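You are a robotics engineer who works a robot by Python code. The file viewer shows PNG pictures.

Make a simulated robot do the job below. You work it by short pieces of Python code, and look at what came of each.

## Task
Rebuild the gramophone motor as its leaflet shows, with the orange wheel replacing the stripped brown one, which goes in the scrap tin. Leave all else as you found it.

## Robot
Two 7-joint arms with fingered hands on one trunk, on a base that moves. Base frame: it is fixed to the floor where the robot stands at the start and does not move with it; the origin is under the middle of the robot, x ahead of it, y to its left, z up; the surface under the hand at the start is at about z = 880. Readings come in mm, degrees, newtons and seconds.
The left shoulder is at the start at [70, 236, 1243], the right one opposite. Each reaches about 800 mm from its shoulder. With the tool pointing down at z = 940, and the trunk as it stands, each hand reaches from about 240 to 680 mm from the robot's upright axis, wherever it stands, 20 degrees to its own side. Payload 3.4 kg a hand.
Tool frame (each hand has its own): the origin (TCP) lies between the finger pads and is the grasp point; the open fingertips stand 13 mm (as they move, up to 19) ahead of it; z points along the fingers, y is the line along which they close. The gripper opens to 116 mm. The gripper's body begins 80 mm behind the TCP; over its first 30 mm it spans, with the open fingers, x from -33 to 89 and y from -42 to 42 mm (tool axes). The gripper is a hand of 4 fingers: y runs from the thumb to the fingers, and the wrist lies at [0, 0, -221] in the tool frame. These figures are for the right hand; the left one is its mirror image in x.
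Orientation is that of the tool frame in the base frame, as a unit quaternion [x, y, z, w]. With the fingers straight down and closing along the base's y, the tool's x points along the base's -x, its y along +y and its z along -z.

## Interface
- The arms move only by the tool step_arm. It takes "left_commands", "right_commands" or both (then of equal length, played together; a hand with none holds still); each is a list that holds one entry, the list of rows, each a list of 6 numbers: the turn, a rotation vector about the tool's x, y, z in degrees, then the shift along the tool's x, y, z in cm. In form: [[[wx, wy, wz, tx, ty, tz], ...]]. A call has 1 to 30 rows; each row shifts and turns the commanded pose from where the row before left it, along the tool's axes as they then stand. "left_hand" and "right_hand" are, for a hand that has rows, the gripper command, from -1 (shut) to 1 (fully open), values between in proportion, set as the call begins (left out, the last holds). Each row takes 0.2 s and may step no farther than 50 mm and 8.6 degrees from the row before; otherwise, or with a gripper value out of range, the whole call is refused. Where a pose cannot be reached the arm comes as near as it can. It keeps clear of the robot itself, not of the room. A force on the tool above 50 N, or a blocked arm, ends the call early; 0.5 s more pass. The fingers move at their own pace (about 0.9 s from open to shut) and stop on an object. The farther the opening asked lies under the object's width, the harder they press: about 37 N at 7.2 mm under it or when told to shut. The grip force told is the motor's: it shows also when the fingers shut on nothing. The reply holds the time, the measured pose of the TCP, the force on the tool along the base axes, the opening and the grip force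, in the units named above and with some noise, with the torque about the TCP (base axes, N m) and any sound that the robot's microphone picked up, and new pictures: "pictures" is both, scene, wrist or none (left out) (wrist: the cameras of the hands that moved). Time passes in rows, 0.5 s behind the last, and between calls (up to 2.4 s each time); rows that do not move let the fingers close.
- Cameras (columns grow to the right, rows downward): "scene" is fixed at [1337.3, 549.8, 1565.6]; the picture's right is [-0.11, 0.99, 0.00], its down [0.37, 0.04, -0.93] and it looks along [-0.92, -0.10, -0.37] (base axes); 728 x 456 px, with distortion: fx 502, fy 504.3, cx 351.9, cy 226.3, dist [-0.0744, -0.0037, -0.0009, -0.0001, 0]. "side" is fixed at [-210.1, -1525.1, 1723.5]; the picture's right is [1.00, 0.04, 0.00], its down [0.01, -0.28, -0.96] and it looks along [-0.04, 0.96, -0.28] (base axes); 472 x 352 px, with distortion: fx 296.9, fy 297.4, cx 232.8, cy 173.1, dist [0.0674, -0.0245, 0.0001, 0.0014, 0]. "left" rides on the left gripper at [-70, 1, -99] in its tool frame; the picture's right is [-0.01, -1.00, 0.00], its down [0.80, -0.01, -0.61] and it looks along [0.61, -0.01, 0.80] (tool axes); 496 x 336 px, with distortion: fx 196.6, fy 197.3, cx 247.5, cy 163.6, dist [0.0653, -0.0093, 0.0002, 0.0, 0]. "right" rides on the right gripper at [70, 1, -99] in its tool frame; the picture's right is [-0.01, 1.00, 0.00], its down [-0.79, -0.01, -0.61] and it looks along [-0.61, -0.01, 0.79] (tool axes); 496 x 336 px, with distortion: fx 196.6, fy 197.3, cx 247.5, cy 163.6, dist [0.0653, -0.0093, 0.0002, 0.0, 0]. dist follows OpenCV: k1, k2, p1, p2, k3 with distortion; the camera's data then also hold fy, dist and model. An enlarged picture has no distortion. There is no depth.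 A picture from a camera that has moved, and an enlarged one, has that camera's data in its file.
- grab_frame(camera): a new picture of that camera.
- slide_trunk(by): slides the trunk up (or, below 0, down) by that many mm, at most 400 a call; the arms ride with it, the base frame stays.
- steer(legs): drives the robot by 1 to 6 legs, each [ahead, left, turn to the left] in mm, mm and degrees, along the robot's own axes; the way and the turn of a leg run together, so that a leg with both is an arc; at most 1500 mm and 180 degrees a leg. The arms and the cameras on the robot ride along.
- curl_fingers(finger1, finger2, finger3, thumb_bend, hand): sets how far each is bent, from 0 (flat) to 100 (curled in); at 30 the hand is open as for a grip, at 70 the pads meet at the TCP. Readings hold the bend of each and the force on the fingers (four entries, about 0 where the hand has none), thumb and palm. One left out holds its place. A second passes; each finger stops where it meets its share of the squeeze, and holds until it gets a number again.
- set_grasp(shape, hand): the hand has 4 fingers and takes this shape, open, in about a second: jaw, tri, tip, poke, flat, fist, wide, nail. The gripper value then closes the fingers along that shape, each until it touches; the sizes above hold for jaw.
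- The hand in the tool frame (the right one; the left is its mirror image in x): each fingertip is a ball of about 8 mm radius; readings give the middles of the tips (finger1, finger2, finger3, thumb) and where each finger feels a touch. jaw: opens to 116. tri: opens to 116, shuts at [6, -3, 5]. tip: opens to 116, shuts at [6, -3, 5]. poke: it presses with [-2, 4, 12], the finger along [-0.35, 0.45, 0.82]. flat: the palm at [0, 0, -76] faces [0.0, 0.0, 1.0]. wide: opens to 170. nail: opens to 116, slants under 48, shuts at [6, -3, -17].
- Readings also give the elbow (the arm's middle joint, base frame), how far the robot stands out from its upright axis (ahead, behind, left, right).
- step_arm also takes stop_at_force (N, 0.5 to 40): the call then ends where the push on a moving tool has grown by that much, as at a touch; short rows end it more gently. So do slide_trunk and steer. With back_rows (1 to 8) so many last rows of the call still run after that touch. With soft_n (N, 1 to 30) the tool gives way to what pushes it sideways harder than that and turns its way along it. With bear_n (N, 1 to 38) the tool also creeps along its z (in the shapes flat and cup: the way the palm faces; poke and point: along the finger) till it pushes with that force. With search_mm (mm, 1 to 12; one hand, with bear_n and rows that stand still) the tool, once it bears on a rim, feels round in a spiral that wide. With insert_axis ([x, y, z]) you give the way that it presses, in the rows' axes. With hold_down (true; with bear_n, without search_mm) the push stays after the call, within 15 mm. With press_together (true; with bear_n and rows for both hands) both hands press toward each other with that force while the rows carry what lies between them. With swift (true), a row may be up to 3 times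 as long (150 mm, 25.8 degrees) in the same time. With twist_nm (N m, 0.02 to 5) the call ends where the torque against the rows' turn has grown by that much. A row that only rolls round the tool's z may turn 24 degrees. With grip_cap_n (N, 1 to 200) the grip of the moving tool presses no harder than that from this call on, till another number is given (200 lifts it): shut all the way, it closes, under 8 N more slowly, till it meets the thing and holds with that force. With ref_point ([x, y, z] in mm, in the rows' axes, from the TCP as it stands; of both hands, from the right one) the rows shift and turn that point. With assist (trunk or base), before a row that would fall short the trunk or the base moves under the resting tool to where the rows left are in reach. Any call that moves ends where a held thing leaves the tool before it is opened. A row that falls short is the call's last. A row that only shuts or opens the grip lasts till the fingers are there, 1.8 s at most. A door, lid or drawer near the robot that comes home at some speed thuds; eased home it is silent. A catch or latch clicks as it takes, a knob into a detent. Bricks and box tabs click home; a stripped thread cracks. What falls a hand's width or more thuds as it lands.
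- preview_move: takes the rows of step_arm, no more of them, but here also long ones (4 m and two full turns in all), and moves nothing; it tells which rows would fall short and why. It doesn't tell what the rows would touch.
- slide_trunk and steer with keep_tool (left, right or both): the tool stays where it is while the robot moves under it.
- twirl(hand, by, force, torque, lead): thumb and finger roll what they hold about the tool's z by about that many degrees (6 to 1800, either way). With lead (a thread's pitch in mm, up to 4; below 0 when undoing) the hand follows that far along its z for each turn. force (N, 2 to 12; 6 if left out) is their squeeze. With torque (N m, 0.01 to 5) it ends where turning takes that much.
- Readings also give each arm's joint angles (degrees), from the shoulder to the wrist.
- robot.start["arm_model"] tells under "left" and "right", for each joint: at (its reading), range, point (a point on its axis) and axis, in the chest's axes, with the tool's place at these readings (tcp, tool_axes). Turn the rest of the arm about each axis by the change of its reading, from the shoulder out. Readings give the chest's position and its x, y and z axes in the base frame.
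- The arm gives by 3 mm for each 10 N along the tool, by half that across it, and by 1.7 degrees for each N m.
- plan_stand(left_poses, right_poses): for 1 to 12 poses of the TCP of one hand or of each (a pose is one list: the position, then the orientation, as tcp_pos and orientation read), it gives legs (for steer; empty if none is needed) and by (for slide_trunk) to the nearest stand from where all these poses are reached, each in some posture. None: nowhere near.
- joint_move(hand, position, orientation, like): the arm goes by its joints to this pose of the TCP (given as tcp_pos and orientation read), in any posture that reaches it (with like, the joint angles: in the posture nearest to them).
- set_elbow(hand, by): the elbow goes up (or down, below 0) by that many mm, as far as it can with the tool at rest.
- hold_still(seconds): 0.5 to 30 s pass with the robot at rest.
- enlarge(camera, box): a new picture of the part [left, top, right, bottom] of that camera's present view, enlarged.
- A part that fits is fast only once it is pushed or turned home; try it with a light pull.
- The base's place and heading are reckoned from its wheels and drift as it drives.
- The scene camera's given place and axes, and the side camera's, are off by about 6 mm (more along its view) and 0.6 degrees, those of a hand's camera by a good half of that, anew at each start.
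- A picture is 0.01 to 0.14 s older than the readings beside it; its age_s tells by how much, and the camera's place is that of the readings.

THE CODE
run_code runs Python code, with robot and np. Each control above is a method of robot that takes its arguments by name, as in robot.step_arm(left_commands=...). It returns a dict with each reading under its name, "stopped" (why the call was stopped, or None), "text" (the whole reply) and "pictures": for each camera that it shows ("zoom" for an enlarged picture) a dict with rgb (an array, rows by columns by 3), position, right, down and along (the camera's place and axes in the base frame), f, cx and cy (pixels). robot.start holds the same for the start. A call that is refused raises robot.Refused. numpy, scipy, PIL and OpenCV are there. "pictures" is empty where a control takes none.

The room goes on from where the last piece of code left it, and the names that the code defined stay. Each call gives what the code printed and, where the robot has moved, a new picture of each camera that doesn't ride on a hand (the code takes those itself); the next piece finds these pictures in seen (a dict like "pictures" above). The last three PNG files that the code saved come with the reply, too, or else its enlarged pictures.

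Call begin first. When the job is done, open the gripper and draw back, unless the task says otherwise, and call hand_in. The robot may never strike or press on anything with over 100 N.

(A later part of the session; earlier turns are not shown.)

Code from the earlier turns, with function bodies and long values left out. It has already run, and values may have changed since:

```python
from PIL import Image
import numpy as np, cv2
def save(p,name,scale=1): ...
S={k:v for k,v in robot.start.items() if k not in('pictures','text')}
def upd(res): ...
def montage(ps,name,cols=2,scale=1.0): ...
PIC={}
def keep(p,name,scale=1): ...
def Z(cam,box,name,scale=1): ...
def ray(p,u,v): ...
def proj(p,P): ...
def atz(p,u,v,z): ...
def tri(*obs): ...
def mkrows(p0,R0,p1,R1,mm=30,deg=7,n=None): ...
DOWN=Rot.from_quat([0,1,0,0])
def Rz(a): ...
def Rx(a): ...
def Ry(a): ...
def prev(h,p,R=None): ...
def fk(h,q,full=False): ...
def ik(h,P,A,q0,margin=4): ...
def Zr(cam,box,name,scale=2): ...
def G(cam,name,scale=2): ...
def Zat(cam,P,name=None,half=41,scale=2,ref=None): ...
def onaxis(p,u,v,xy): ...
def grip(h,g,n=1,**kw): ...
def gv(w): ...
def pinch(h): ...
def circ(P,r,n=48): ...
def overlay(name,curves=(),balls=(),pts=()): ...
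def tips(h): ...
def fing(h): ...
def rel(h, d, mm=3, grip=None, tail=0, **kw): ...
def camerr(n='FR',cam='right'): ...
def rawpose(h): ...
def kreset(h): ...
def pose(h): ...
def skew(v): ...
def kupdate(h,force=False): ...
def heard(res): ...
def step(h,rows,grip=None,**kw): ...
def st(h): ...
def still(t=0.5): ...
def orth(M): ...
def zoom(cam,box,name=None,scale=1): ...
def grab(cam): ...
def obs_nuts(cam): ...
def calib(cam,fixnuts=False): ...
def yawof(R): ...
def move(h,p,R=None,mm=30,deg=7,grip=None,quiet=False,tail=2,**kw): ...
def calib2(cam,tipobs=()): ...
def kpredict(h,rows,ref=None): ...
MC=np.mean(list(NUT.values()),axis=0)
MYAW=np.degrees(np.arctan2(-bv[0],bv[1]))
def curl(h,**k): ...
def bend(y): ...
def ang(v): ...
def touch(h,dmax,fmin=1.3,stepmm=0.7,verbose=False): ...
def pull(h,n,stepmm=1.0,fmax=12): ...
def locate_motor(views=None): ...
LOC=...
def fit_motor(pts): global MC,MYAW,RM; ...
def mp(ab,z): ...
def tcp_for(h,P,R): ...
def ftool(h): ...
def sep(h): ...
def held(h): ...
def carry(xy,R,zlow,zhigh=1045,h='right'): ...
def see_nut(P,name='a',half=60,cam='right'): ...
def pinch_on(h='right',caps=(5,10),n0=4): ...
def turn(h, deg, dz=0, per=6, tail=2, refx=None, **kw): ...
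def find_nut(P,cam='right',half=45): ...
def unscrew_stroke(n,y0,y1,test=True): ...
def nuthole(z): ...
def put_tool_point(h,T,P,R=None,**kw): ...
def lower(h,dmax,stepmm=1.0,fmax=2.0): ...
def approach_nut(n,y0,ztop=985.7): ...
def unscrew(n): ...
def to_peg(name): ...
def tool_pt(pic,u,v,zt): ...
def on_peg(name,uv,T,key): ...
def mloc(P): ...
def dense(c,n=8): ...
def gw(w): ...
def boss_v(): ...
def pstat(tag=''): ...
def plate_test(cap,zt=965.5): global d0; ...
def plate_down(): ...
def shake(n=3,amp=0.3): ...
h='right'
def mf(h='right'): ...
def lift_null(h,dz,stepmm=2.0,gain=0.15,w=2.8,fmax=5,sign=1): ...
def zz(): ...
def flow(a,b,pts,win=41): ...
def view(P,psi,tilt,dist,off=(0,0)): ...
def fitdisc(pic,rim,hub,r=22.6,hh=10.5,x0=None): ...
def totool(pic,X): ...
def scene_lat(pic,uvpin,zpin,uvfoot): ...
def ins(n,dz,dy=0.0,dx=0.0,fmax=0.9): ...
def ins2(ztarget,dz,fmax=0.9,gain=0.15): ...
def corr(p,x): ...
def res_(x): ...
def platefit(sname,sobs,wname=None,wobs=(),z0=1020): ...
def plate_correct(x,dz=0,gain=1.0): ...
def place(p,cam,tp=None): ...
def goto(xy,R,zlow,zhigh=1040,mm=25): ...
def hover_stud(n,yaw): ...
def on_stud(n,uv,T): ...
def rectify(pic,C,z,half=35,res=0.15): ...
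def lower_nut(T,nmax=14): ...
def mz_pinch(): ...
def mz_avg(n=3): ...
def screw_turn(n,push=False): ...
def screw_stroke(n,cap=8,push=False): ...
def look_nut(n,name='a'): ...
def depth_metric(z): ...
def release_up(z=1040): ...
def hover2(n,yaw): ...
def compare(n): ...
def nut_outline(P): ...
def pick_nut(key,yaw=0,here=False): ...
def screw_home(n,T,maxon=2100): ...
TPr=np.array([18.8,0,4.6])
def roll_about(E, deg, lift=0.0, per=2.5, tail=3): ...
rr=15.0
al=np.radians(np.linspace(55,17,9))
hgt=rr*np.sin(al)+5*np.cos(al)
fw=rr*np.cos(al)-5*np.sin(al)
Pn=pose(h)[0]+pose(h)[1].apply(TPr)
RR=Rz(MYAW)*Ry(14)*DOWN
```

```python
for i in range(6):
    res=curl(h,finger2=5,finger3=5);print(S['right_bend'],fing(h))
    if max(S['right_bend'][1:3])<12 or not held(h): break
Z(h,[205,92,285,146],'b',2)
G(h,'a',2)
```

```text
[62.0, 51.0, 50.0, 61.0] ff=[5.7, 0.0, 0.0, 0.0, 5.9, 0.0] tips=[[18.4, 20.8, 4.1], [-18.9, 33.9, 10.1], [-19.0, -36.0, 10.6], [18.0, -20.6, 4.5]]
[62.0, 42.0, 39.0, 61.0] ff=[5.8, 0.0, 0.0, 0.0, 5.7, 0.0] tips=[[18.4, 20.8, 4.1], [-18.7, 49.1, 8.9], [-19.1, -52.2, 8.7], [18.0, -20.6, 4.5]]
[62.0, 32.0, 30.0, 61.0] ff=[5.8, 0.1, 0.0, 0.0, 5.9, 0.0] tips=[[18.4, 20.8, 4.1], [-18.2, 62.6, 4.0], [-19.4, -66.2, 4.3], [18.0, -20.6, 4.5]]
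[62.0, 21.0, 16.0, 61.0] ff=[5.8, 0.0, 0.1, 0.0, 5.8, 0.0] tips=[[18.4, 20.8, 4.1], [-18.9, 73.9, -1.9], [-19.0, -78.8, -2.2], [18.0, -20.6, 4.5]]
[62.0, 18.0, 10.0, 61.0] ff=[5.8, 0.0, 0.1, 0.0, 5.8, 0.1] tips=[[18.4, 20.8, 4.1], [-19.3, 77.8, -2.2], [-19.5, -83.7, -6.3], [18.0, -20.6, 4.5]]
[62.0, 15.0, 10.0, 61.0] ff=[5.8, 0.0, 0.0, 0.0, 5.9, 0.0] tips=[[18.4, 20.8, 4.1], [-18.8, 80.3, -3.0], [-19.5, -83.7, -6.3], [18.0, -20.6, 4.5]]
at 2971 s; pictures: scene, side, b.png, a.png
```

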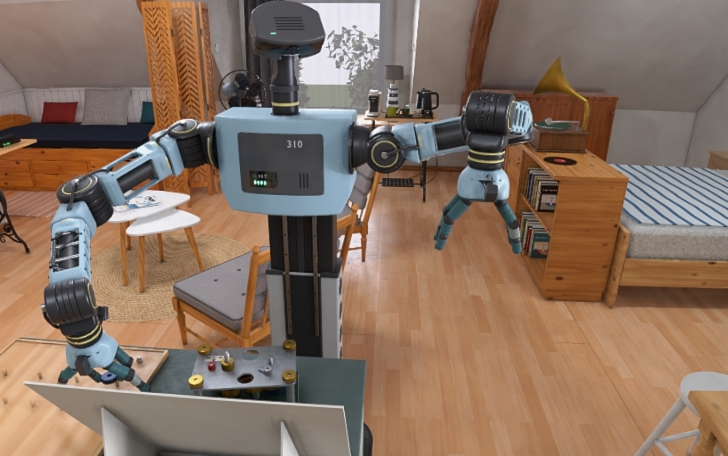

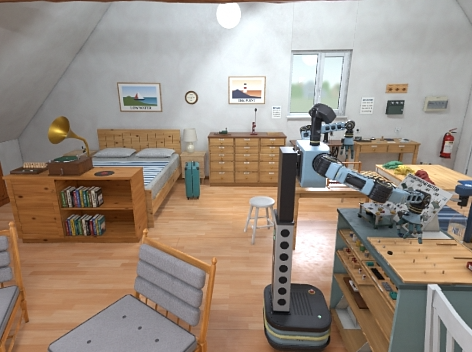

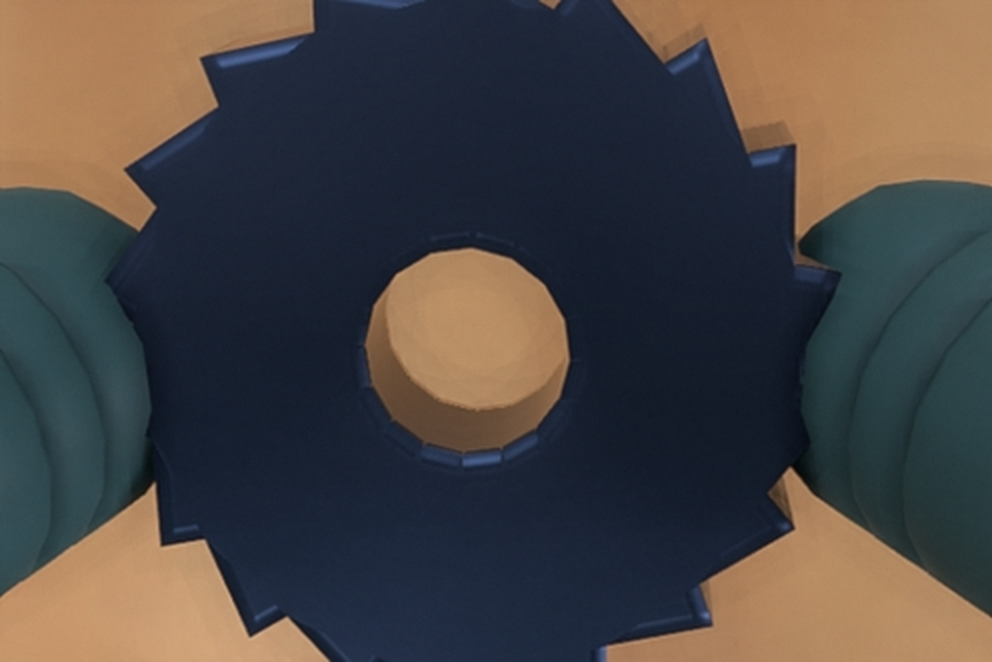

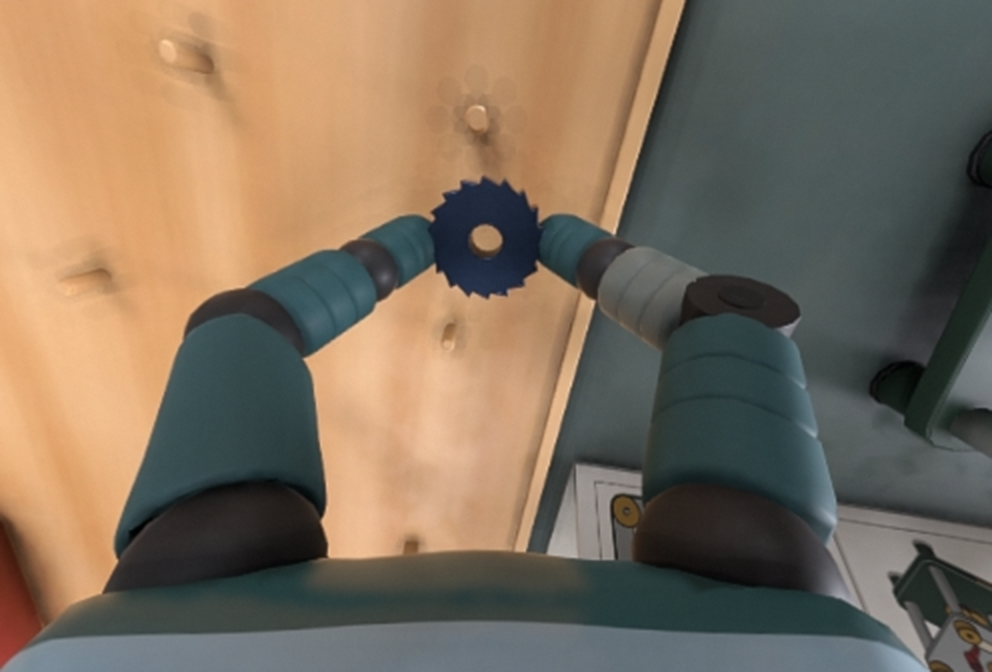

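```python
T_R=tool_pt('b',468,350,-0.6);print(T_R)
rel(h,[0,0,112],mm=6,tail=0)
A_=mp(LOC['RAT'],986)
res=put_tool_point(h,T_R,[A_[0],A_[1],1050],RR,mm=10,tail=1,quiet=True);assert not res['stopped']
res=put_tool_point(h,T_R,[A_[0],A_[1],1003],RR,mm=4,tail=4)
step(h,[[0]*6]*2);print(fing(h))
Z(h,[205,92,285,146],'b',2)
G(h,'a',2)
Zat('scene',np.array([MC[0],MC[1]+40,990]),'c',half=50,scale=1.4)
```

```text
[20.87 -0.85 -0.6 ]
right p=[598.38 320.51 996.84] (raw-[-1.08 -0.41 -0.84]) ypr=[12.3  14.04 -0.02] F=[0.47, -0.02, -0.83] M=[0.01, 0.0, -0.01] w=26.2 gf=5.6
ff=[5.7, 0.0, 0.0, 0.0, 5.8, 0.0] tips=[[18.4, 20.8, 4.1], [-19.2, 80.1, -3.1], [-19.5, -83.7, -6.3], [18.0, -20.6, 4.5]]
at 2986 s; pictures: scene, side, b.png, a.png, c.png
```

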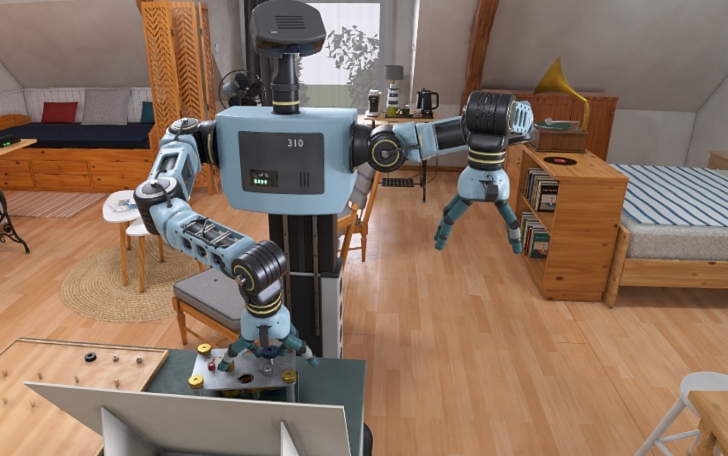

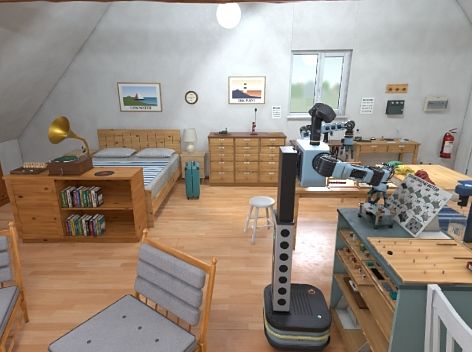

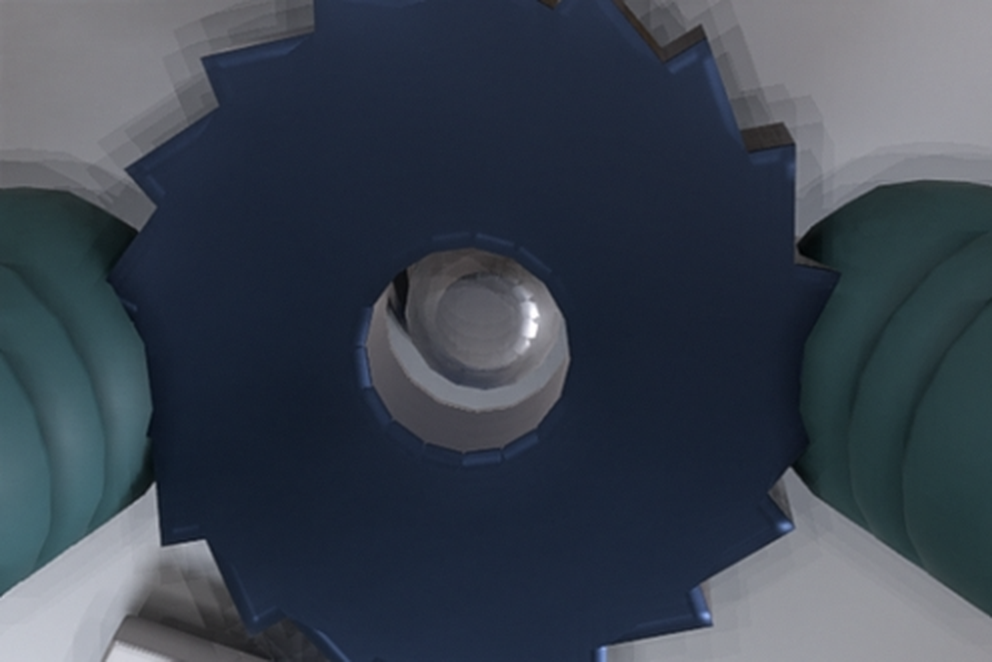

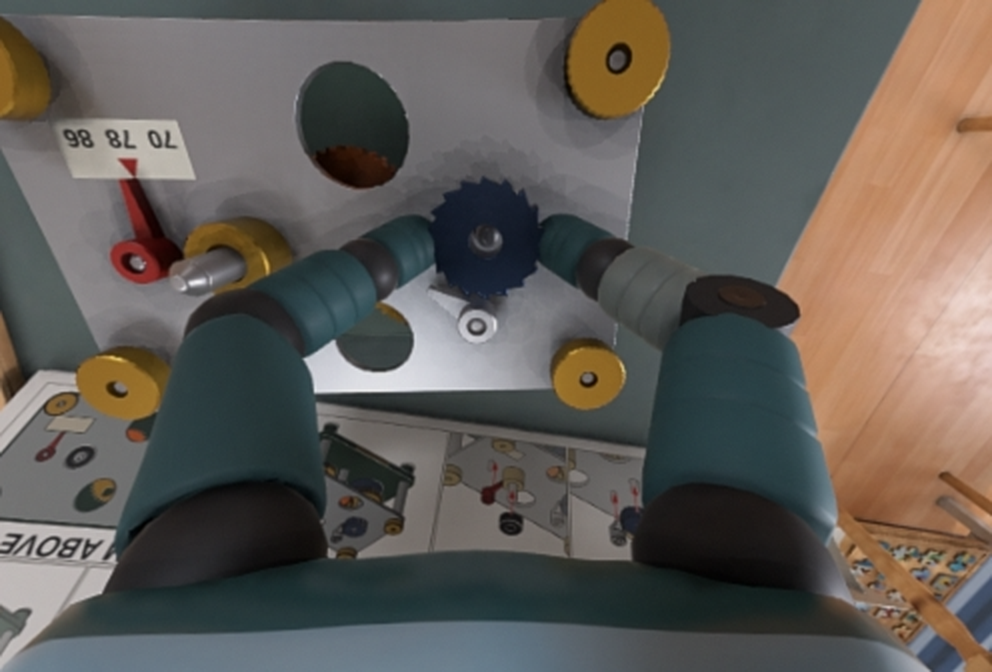

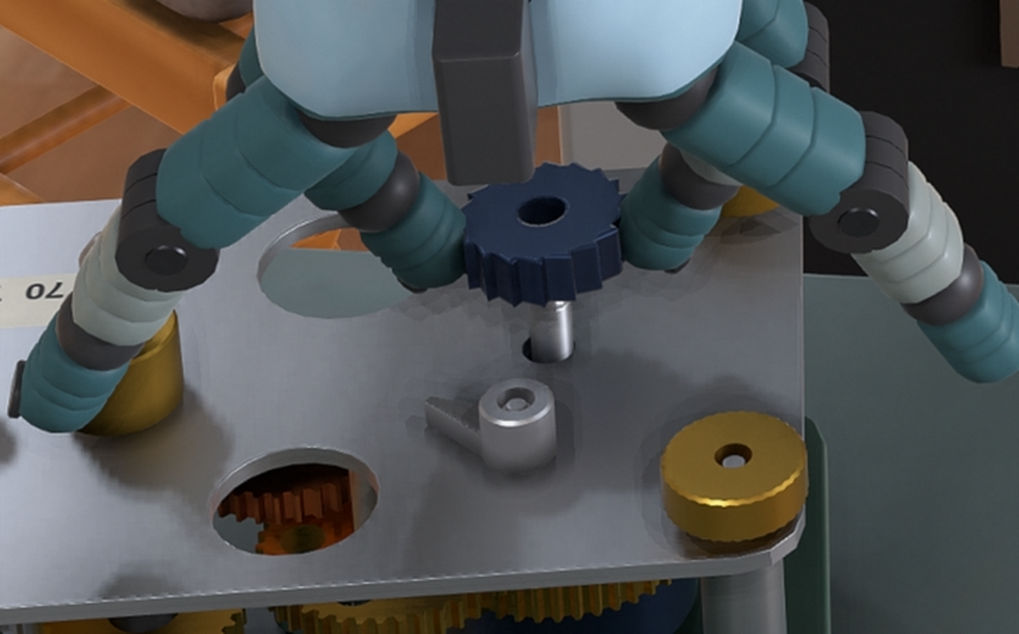

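```python
p,R=pose(h);zt=(p+R.apply(T_R))[2]
A2=atz('b',478,318,986);Bc=atz('b',479,317,zt-9.6);print(A2,Bc,p+R.apply(T_R))
d=A2-Bc
rel(h,[d[0],d[1],-4],mm=2,tail=3)
Z(h,[205,92,285,146],'a',2)
log=[]
for i in range(11):
    f=mf();dd=np.clip(f[:2]*0.15,-0.4,0.4)*(np.abs(f[:2])>0.7)
    rel(h,[dd[0],dd[1],-1.0],tail=3);f=mf();p,R=pose(h);z=(p+R.apply(T_R))[2];print(round(z,1),f,S['right_finger forces'])
    if f[2]>1.0 or z<989.3: break
Z(h,[205,92,285,146],'b',2)
Zat('scene',np.array([MC[0],MC[1]+40,990]),'c',half=50,scale=1.4)
```

```text
[580.47 315.77 986.  ] [579.17 315.72 992.88] [ 578.93  315.41 1002.48]
998.0 [ 0.05 -0.17 -0.71] [5.8, 0.1, 0.0, 0.1, 5.8, 0.1]
996.8 [ 0.43 -0.04 -0.5 ] [5.9, 0.0, 0.0, 0.1, 5.7, 0.1]
995.8 [ 0.08  0.38 -0.6 ] [5.8, 0.0, 0.0, 0.0, 5.8, 0.0]
994.9 [ 0.13  0.32 -0.74] [5.8, 0.0, 0.1, 0.0, 5.7, 0.0]
993.7 [-0.19  0.61  0.32] [6.2, 0.0, 0.0, 0.0, 5.6, 0.0]
992.6 [0.04 0.08 0.31] [6.3, 0.1, 0.0, 0.0, 5.5, 0.1]
991.6 [ 0.18  1.3  -0.28] [6.3, 0.0, 0.0, 0.0, 5.6, 0.0]
990.4 [-0.05  1.43 -0.27] [6.1, 0.0, 0.0, 0.1, 5.5, 0.0]
989.4 [-0.37  0.44 -0.31] [6.2, 0.1, 0.1, 0.0, 5.7, 0.1]
988.4 [ 0.62  0.19 -0.66] [6.1, 0.0, 0.0, 0.1, 5.7, 0.0]
at 2997 s; pictures: scene, side, a.png, b.png, c.png
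```

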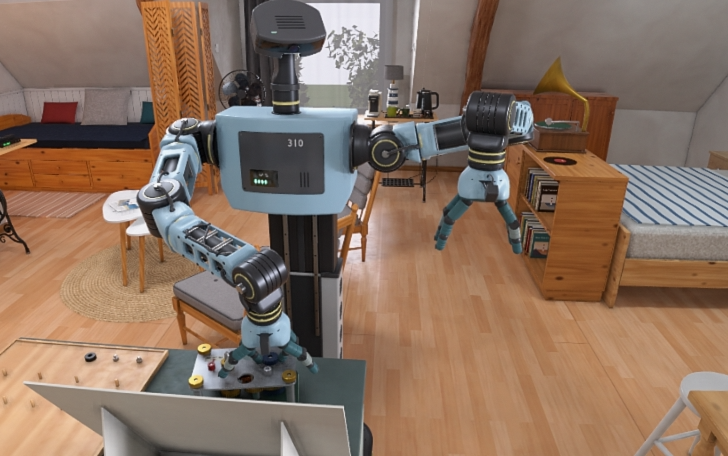

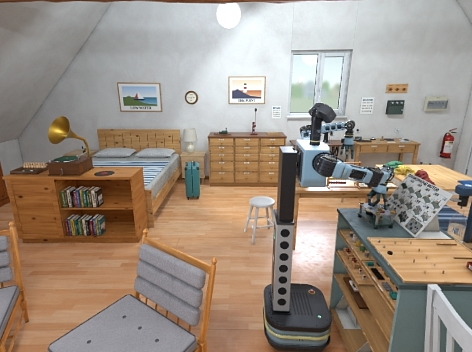

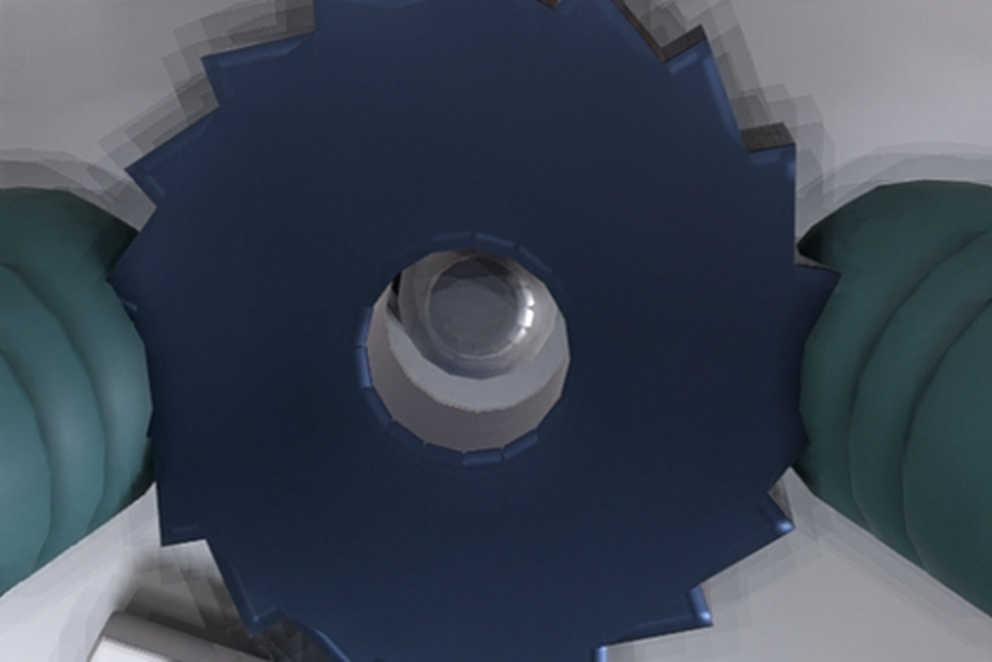

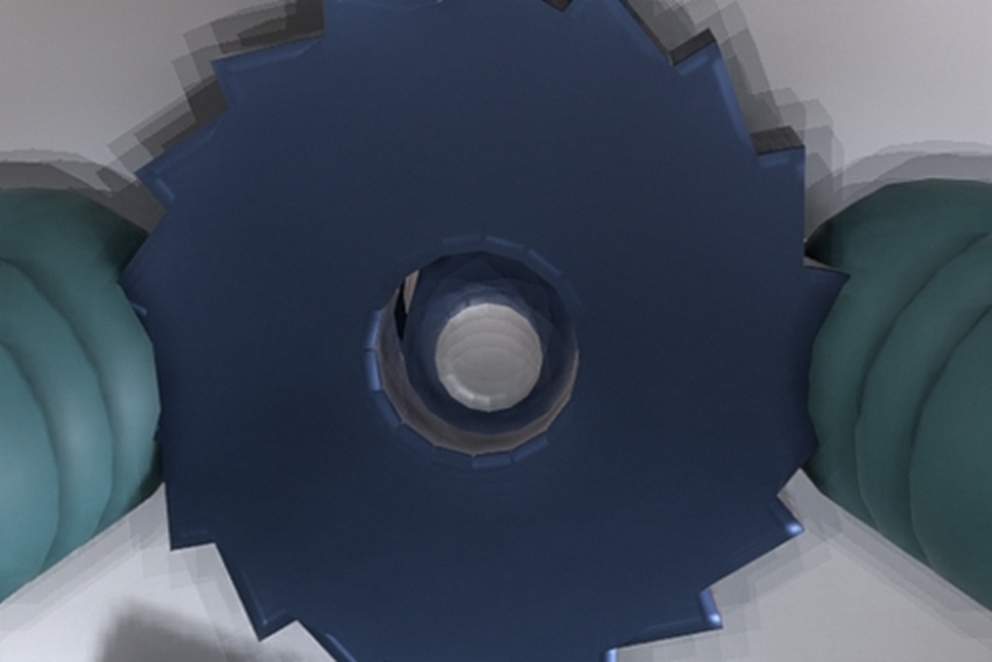

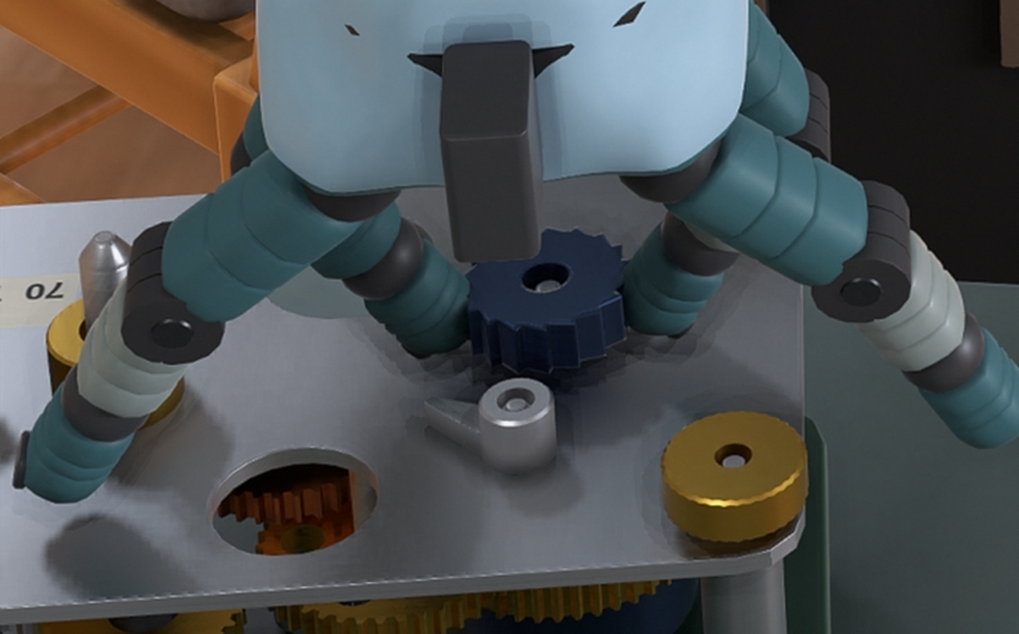

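```python
res=curl(h,finger1=55,thumb_bend=54);print(S['right_bend'],fing(h),mf())
res=curl(h,finger1=55,thumb_bend=54);print(S['right_bend'],fing(h),mf())
Zat('scene',np.array([MC[0],MC[1]+40,990]),'a',half=50,scale=1.4)
if max(S['right_finger forces'])<1.5:
    rel(h,[0,0,22],mm=3,tail=3);print(st(h))
Z(h,[165,40,325,148],'b',2)
Zat('scene',np.array([MC[0],MC[1]+40,990]),'c',half=50,scale=1.4)
```

```text
[56.0, 9.0, 10.0, 54.0] ff=[0.1, 0.0, 0.1, 0.1, 0.0, 0.0] tips=[[18.8, 29.6, 4.4], [-19.6, 84.6, -5.9], [-19.5, -83.7, -6.3], [18.2, -31.1, 4.8]] [0.   0.09 0.08]
[55.0, 7.0, 10.0, 54.0] ff=[0.0, 0.0, 0.1, 0.1, 0.1, 0.0] tips=[[18.8, 29.6, 4.4], [-19.5, 86.5, -7.4], [-19.5, -83.7, -6.3], [18.2, -31.1, 4.8]] [-0.03  0.08  0.23]
right p=[ 599.03  320.65 1004.73] (raw-[ 0.17 -0.45  0.07]) ypr=[12.33 14.04 -0.01] F=[-0.26, -0.21, 0.09] M=[0.01, -0.07, -0.02] w=46.0 gf=0.1
at 3001 s; pictures: scene, side, a.png, b.png, c.png
```

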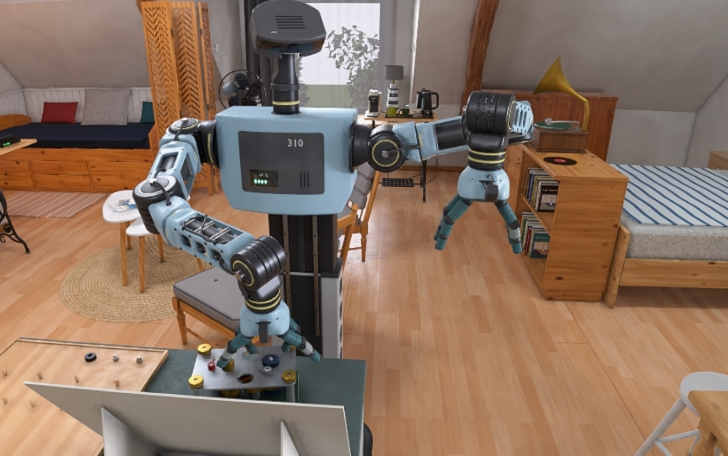

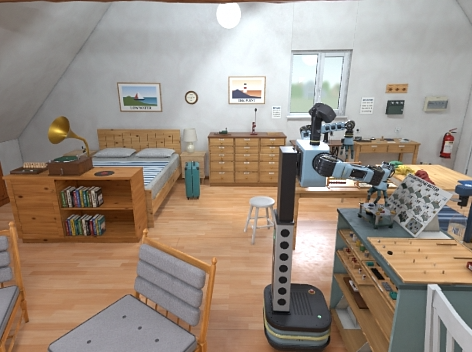

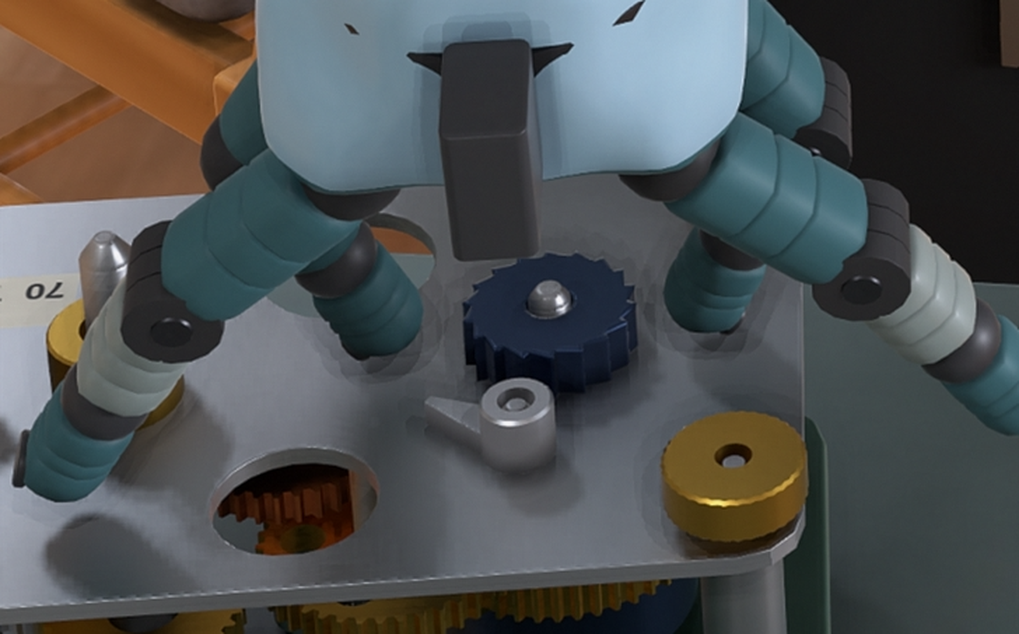

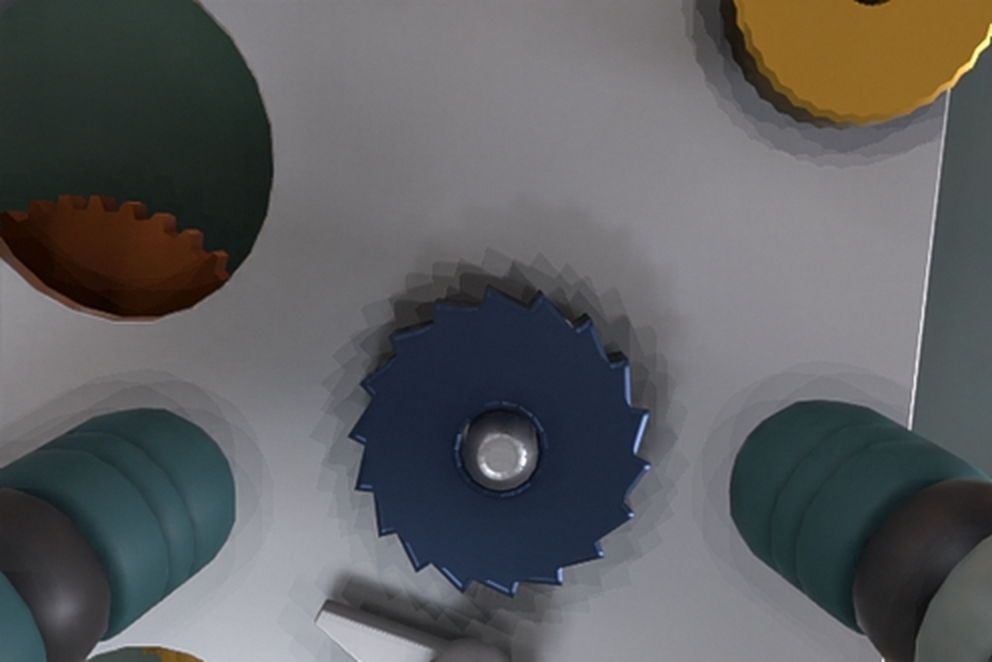

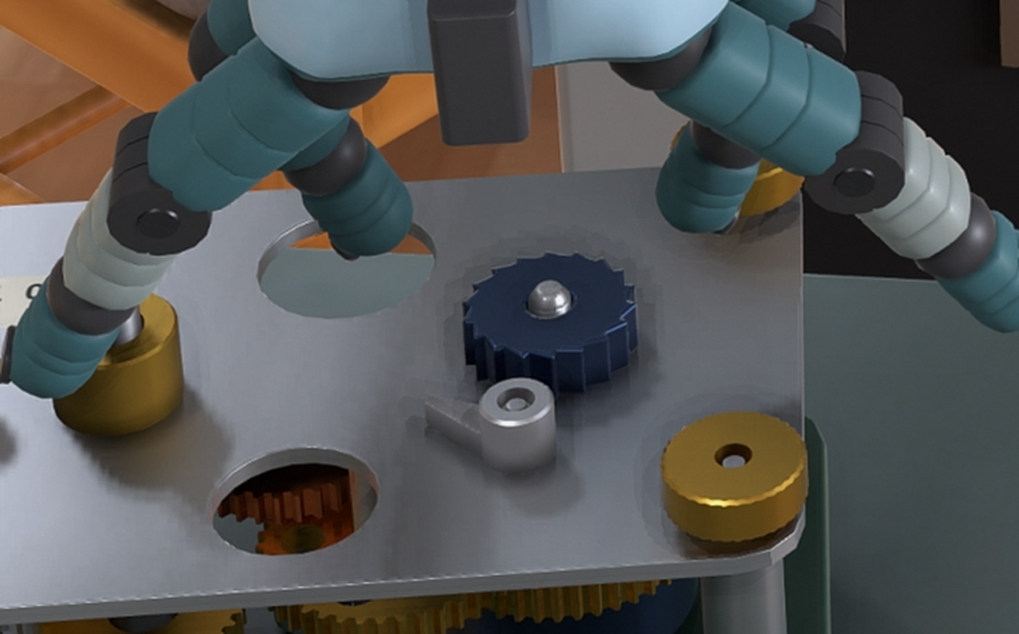

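```python
RAT=atz('b',501,449,982.7);print(RAT)
rel(h,[0,0,35],mm=6)
RP=Rz(MYAW)*Ry(-10)*DOWN
grip(h,gv(5),6,grip_cap_n=20)
put_tool_point(h,TPr,[RAT[0],RAT[1],1030],RP,mm=8,tail=1,quiet=True)
put_tool_point(h,TPr,[RAT[0],RAT[1],997],RP,mm=4,tail=4);print(fing(h))
Z(h,[185,60,305,141],'a',2)
Zat('scene',np.array([MC[0],MC[1]+40,990]),'c',half=40,scale=1.4)
```

```text
[580.33 317.05 982.7 ]
right p=[ 597.63  320.71 1004.69] (raw-[-0.03 -0.31 -0.29]) ypr=[ 12.29 -10.01   0.03] F=[-0.02, 0.03, -0.14] M=[0.02, 0.01, 0.0] w=5.1 gf=0.1
ff=[0.0, 0.0, 0.1, 0.1, 0.0, 0.0] tips=[[19.0, 10.9, 5.5], [-19.5, 9.9, 4.7], [-19.3, -10.7, 4.6], [17.6, -11.0, 5.2]]
at 3010 s; pictures: scene, side, a.png, c.png
```

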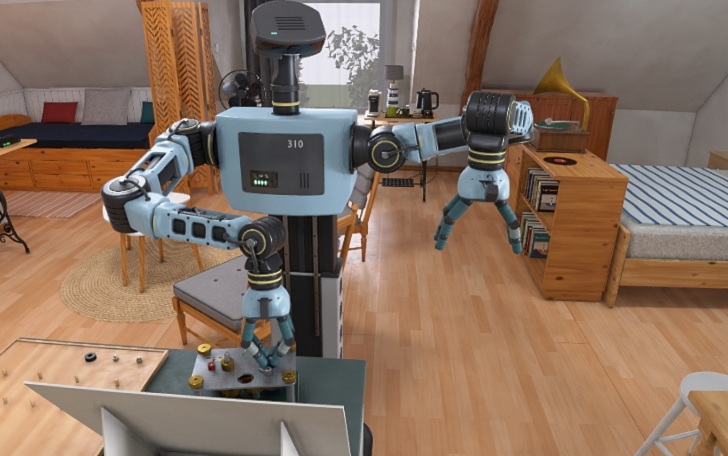

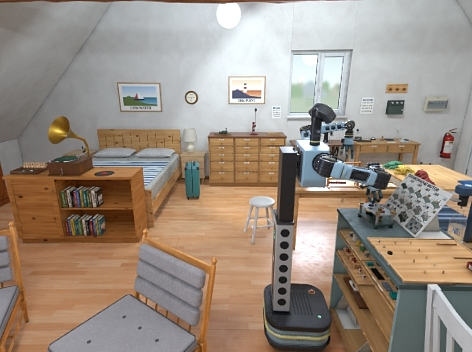

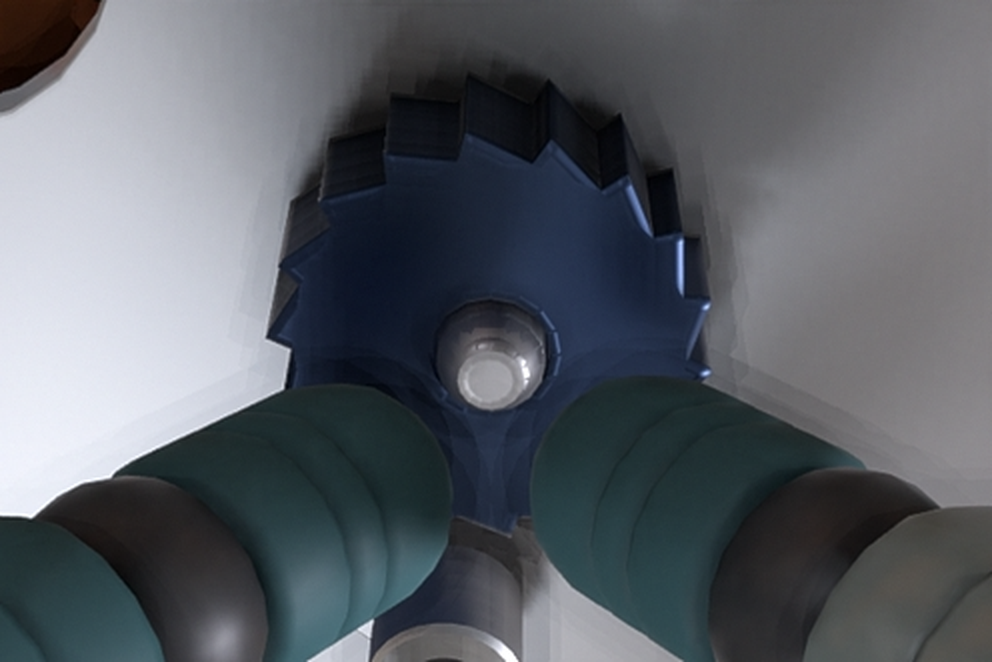

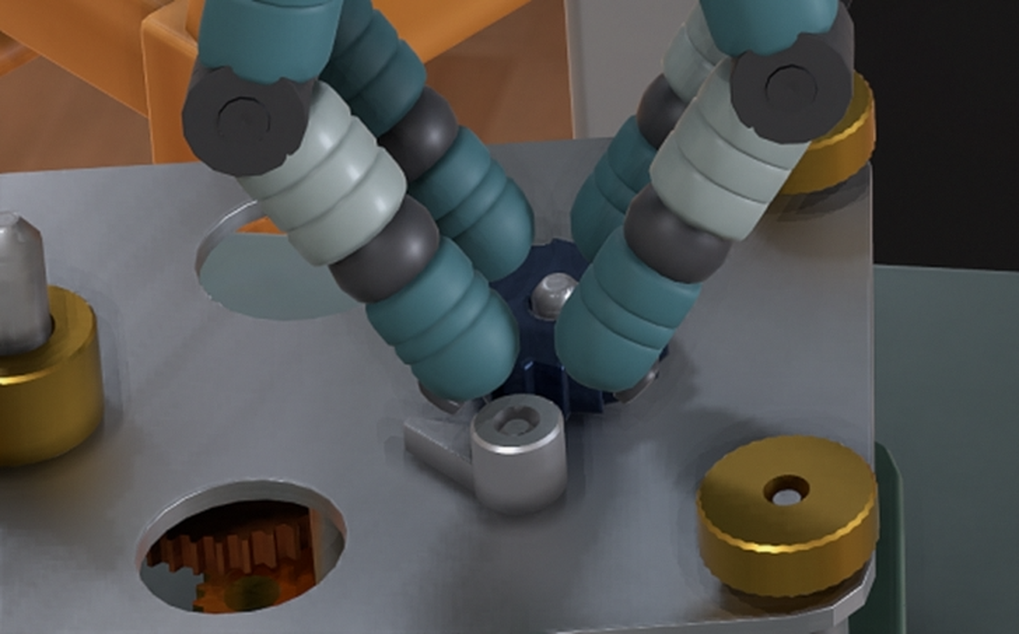

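```python
def press(nmax,stepmm=0.7,fmax=10):
    got=False
    for i in range(nmax):
        res=rel(h,[0,0,-stepmm],tail=3);f=mf();p,R=pose(h)
        print(round((p+R.apply(TPr))[2],1),f,S['right_finger forces'])
        if heard(res): got=True
        if f[2]>fmax or res['stopped'] or np.linalg.norm(f[:2])>4.5: break
    return got
rel(h,[0,0,-3],tail=2)
print(press(14))
Zat('scene',np.array([MC[0],MC[1]+40,990]),'c',half=40,scale=1.4)
```

```text
993.4 [0.22 0.17 0.3 ] [0.1, 0.1, 0.1, 0.1, 0.0, 0.0]
992.7 [ 0.05  0.14 -0.09] [0.0, 0.0, 0.0, 0.0, 0.0, 0.0]
992.1 [-0.1  -0.05  0.17] [0.0, 0.1, 0.0, 0.0, 0.0, 0.0]
991.4 [0.04 0.19 1.05] [0.4, 0.0, 0.0, 0.1, 0.5, 0.0]
991.0 [ 0.65 -0.03  1.38] [0.9, 0.0, 0.0, 0.0, 0.8, 0.0]
   ['heard: snap']
990.4 [ 0.28 -0.1   4.97] [0.0, 0.0, 0.0, 0.0, 5.6, 0.1]
989.7 [1.66 0.54 5.48] [2.5, 0.0, 0.0, 0.1, 3.3, 0.0]
989.0 [1.97 1.06 5.81] [2.9, 0.0, 0.1, 0.0, 3.6, 0.0]
988.3 [2.4  0.08 9.01] [2.9, 0.0, 0.0, 0.1, 5.9, 0.0]
987.6 [ 0.95 -0.03  8.76] [0.9, 0.1, 0.0, 0.1, 8.8, 0.1]
987.0 [ 0.67  0.87 11.54] [4.8, 0.1, 0.0, 0.0, 6.6, 0.0]
True
at 3021 s; pictures: scene, side, c.png
```

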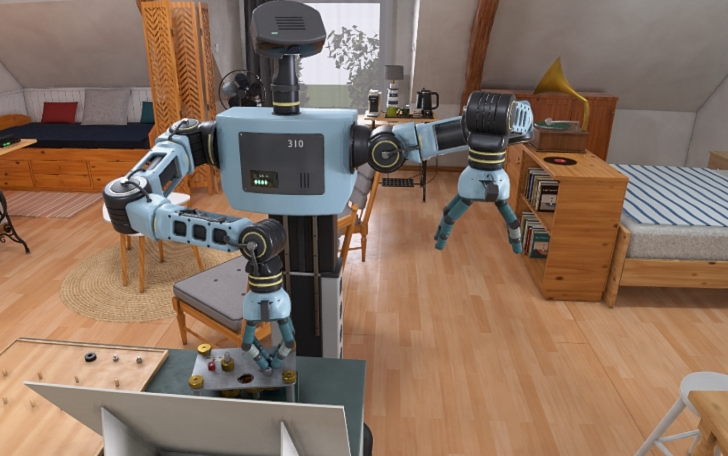

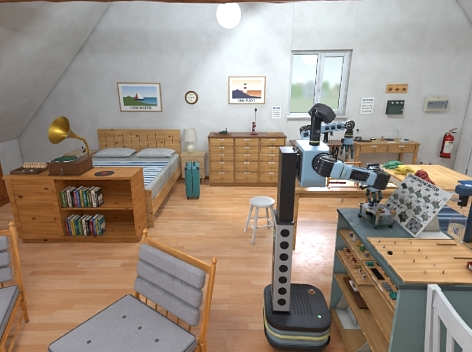

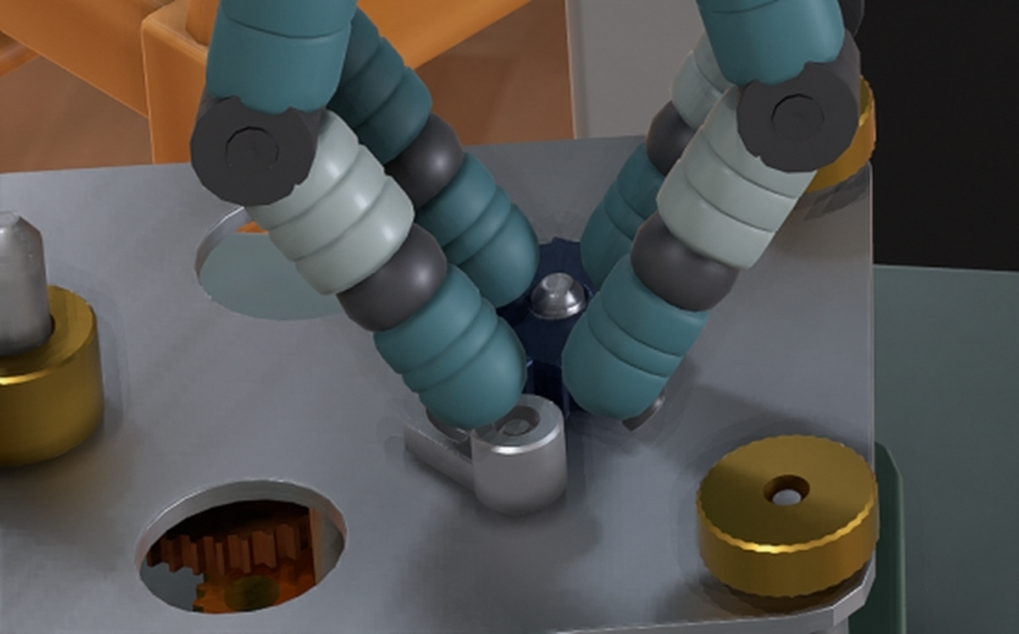

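```python
rel(h,[0,0,12],mm=2);rel(h,[0,0,35],mm=6)
grip(h,1,4)
pw,Rw=PIC['top0']['tool'];print(pw,(Rw*DOWN.inv()).as_euler('ZYX',degrees=True))
p,R=view(mp([10,40],980),MYAW,26,175);print(p)
move(h,p,R,mm=10,tail=4);step(h,[[0]*6]*2)
Zat(h,mp([12,42],980),'pw1',half=45,scale=2)
for n in('ref_ratchet','ref_lever'): Image.open(n+'.png').save(n+'_c.png')
```

```text
Traceback (most recent call last):
  File "code182", line 4, in <module>
    pw,Rw=PIC['top0']['tool'];print(pw,(Rw*DOWN.inv()).as_euler('ZYX',degrees=True))
          ~~~~~~~~~~~^^^^^^^^
KeyError: 'tool'
at 3025 s; pictures: scene, side
```

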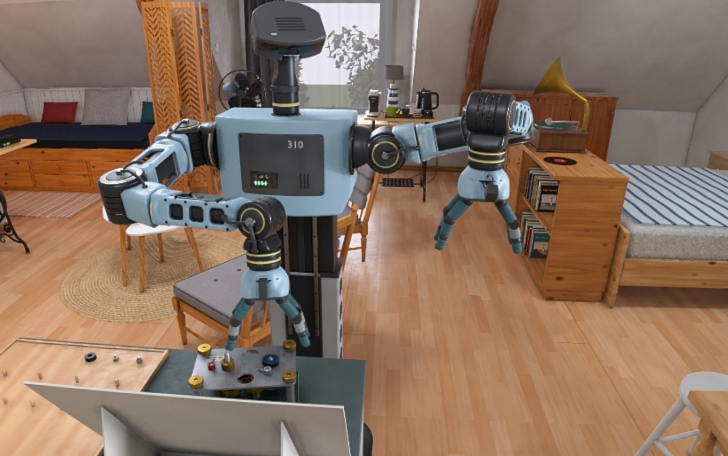

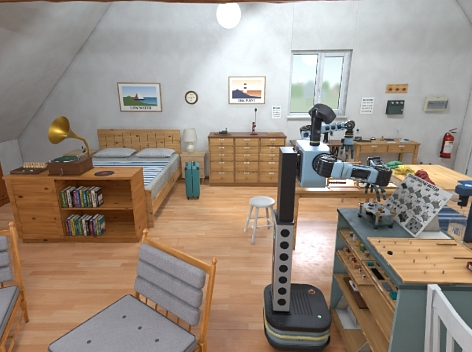

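```python
p,R=view(mp([10,40],980),MYAW,26,195);print(p)
move(h,p,R,mm=10,tail=4);step(h,[[0]*6]*2)
Zat(h,mp([12,42],980),'pw1',half=42,scale=2)
for n in('ref_ratchet','ref_lever'): Image.open(n+'.png').save(n+'_c.png')
```

```text
[ 575.35  307.95 1051.29]
right p=[ 575.1   308.02 1051.13] (raw-[-0.5   0.08 -0.33]) ypr=[12.27 26.03 -0.04] F=[0.01, -0.31, 0.21] M=[0.01, 0.0, 0.03] w=114.8 gf=0.1
at 3028 s; pictures: scene, side, pw1.png, ref_ratchet_c.png, ref_lever_c.png
```

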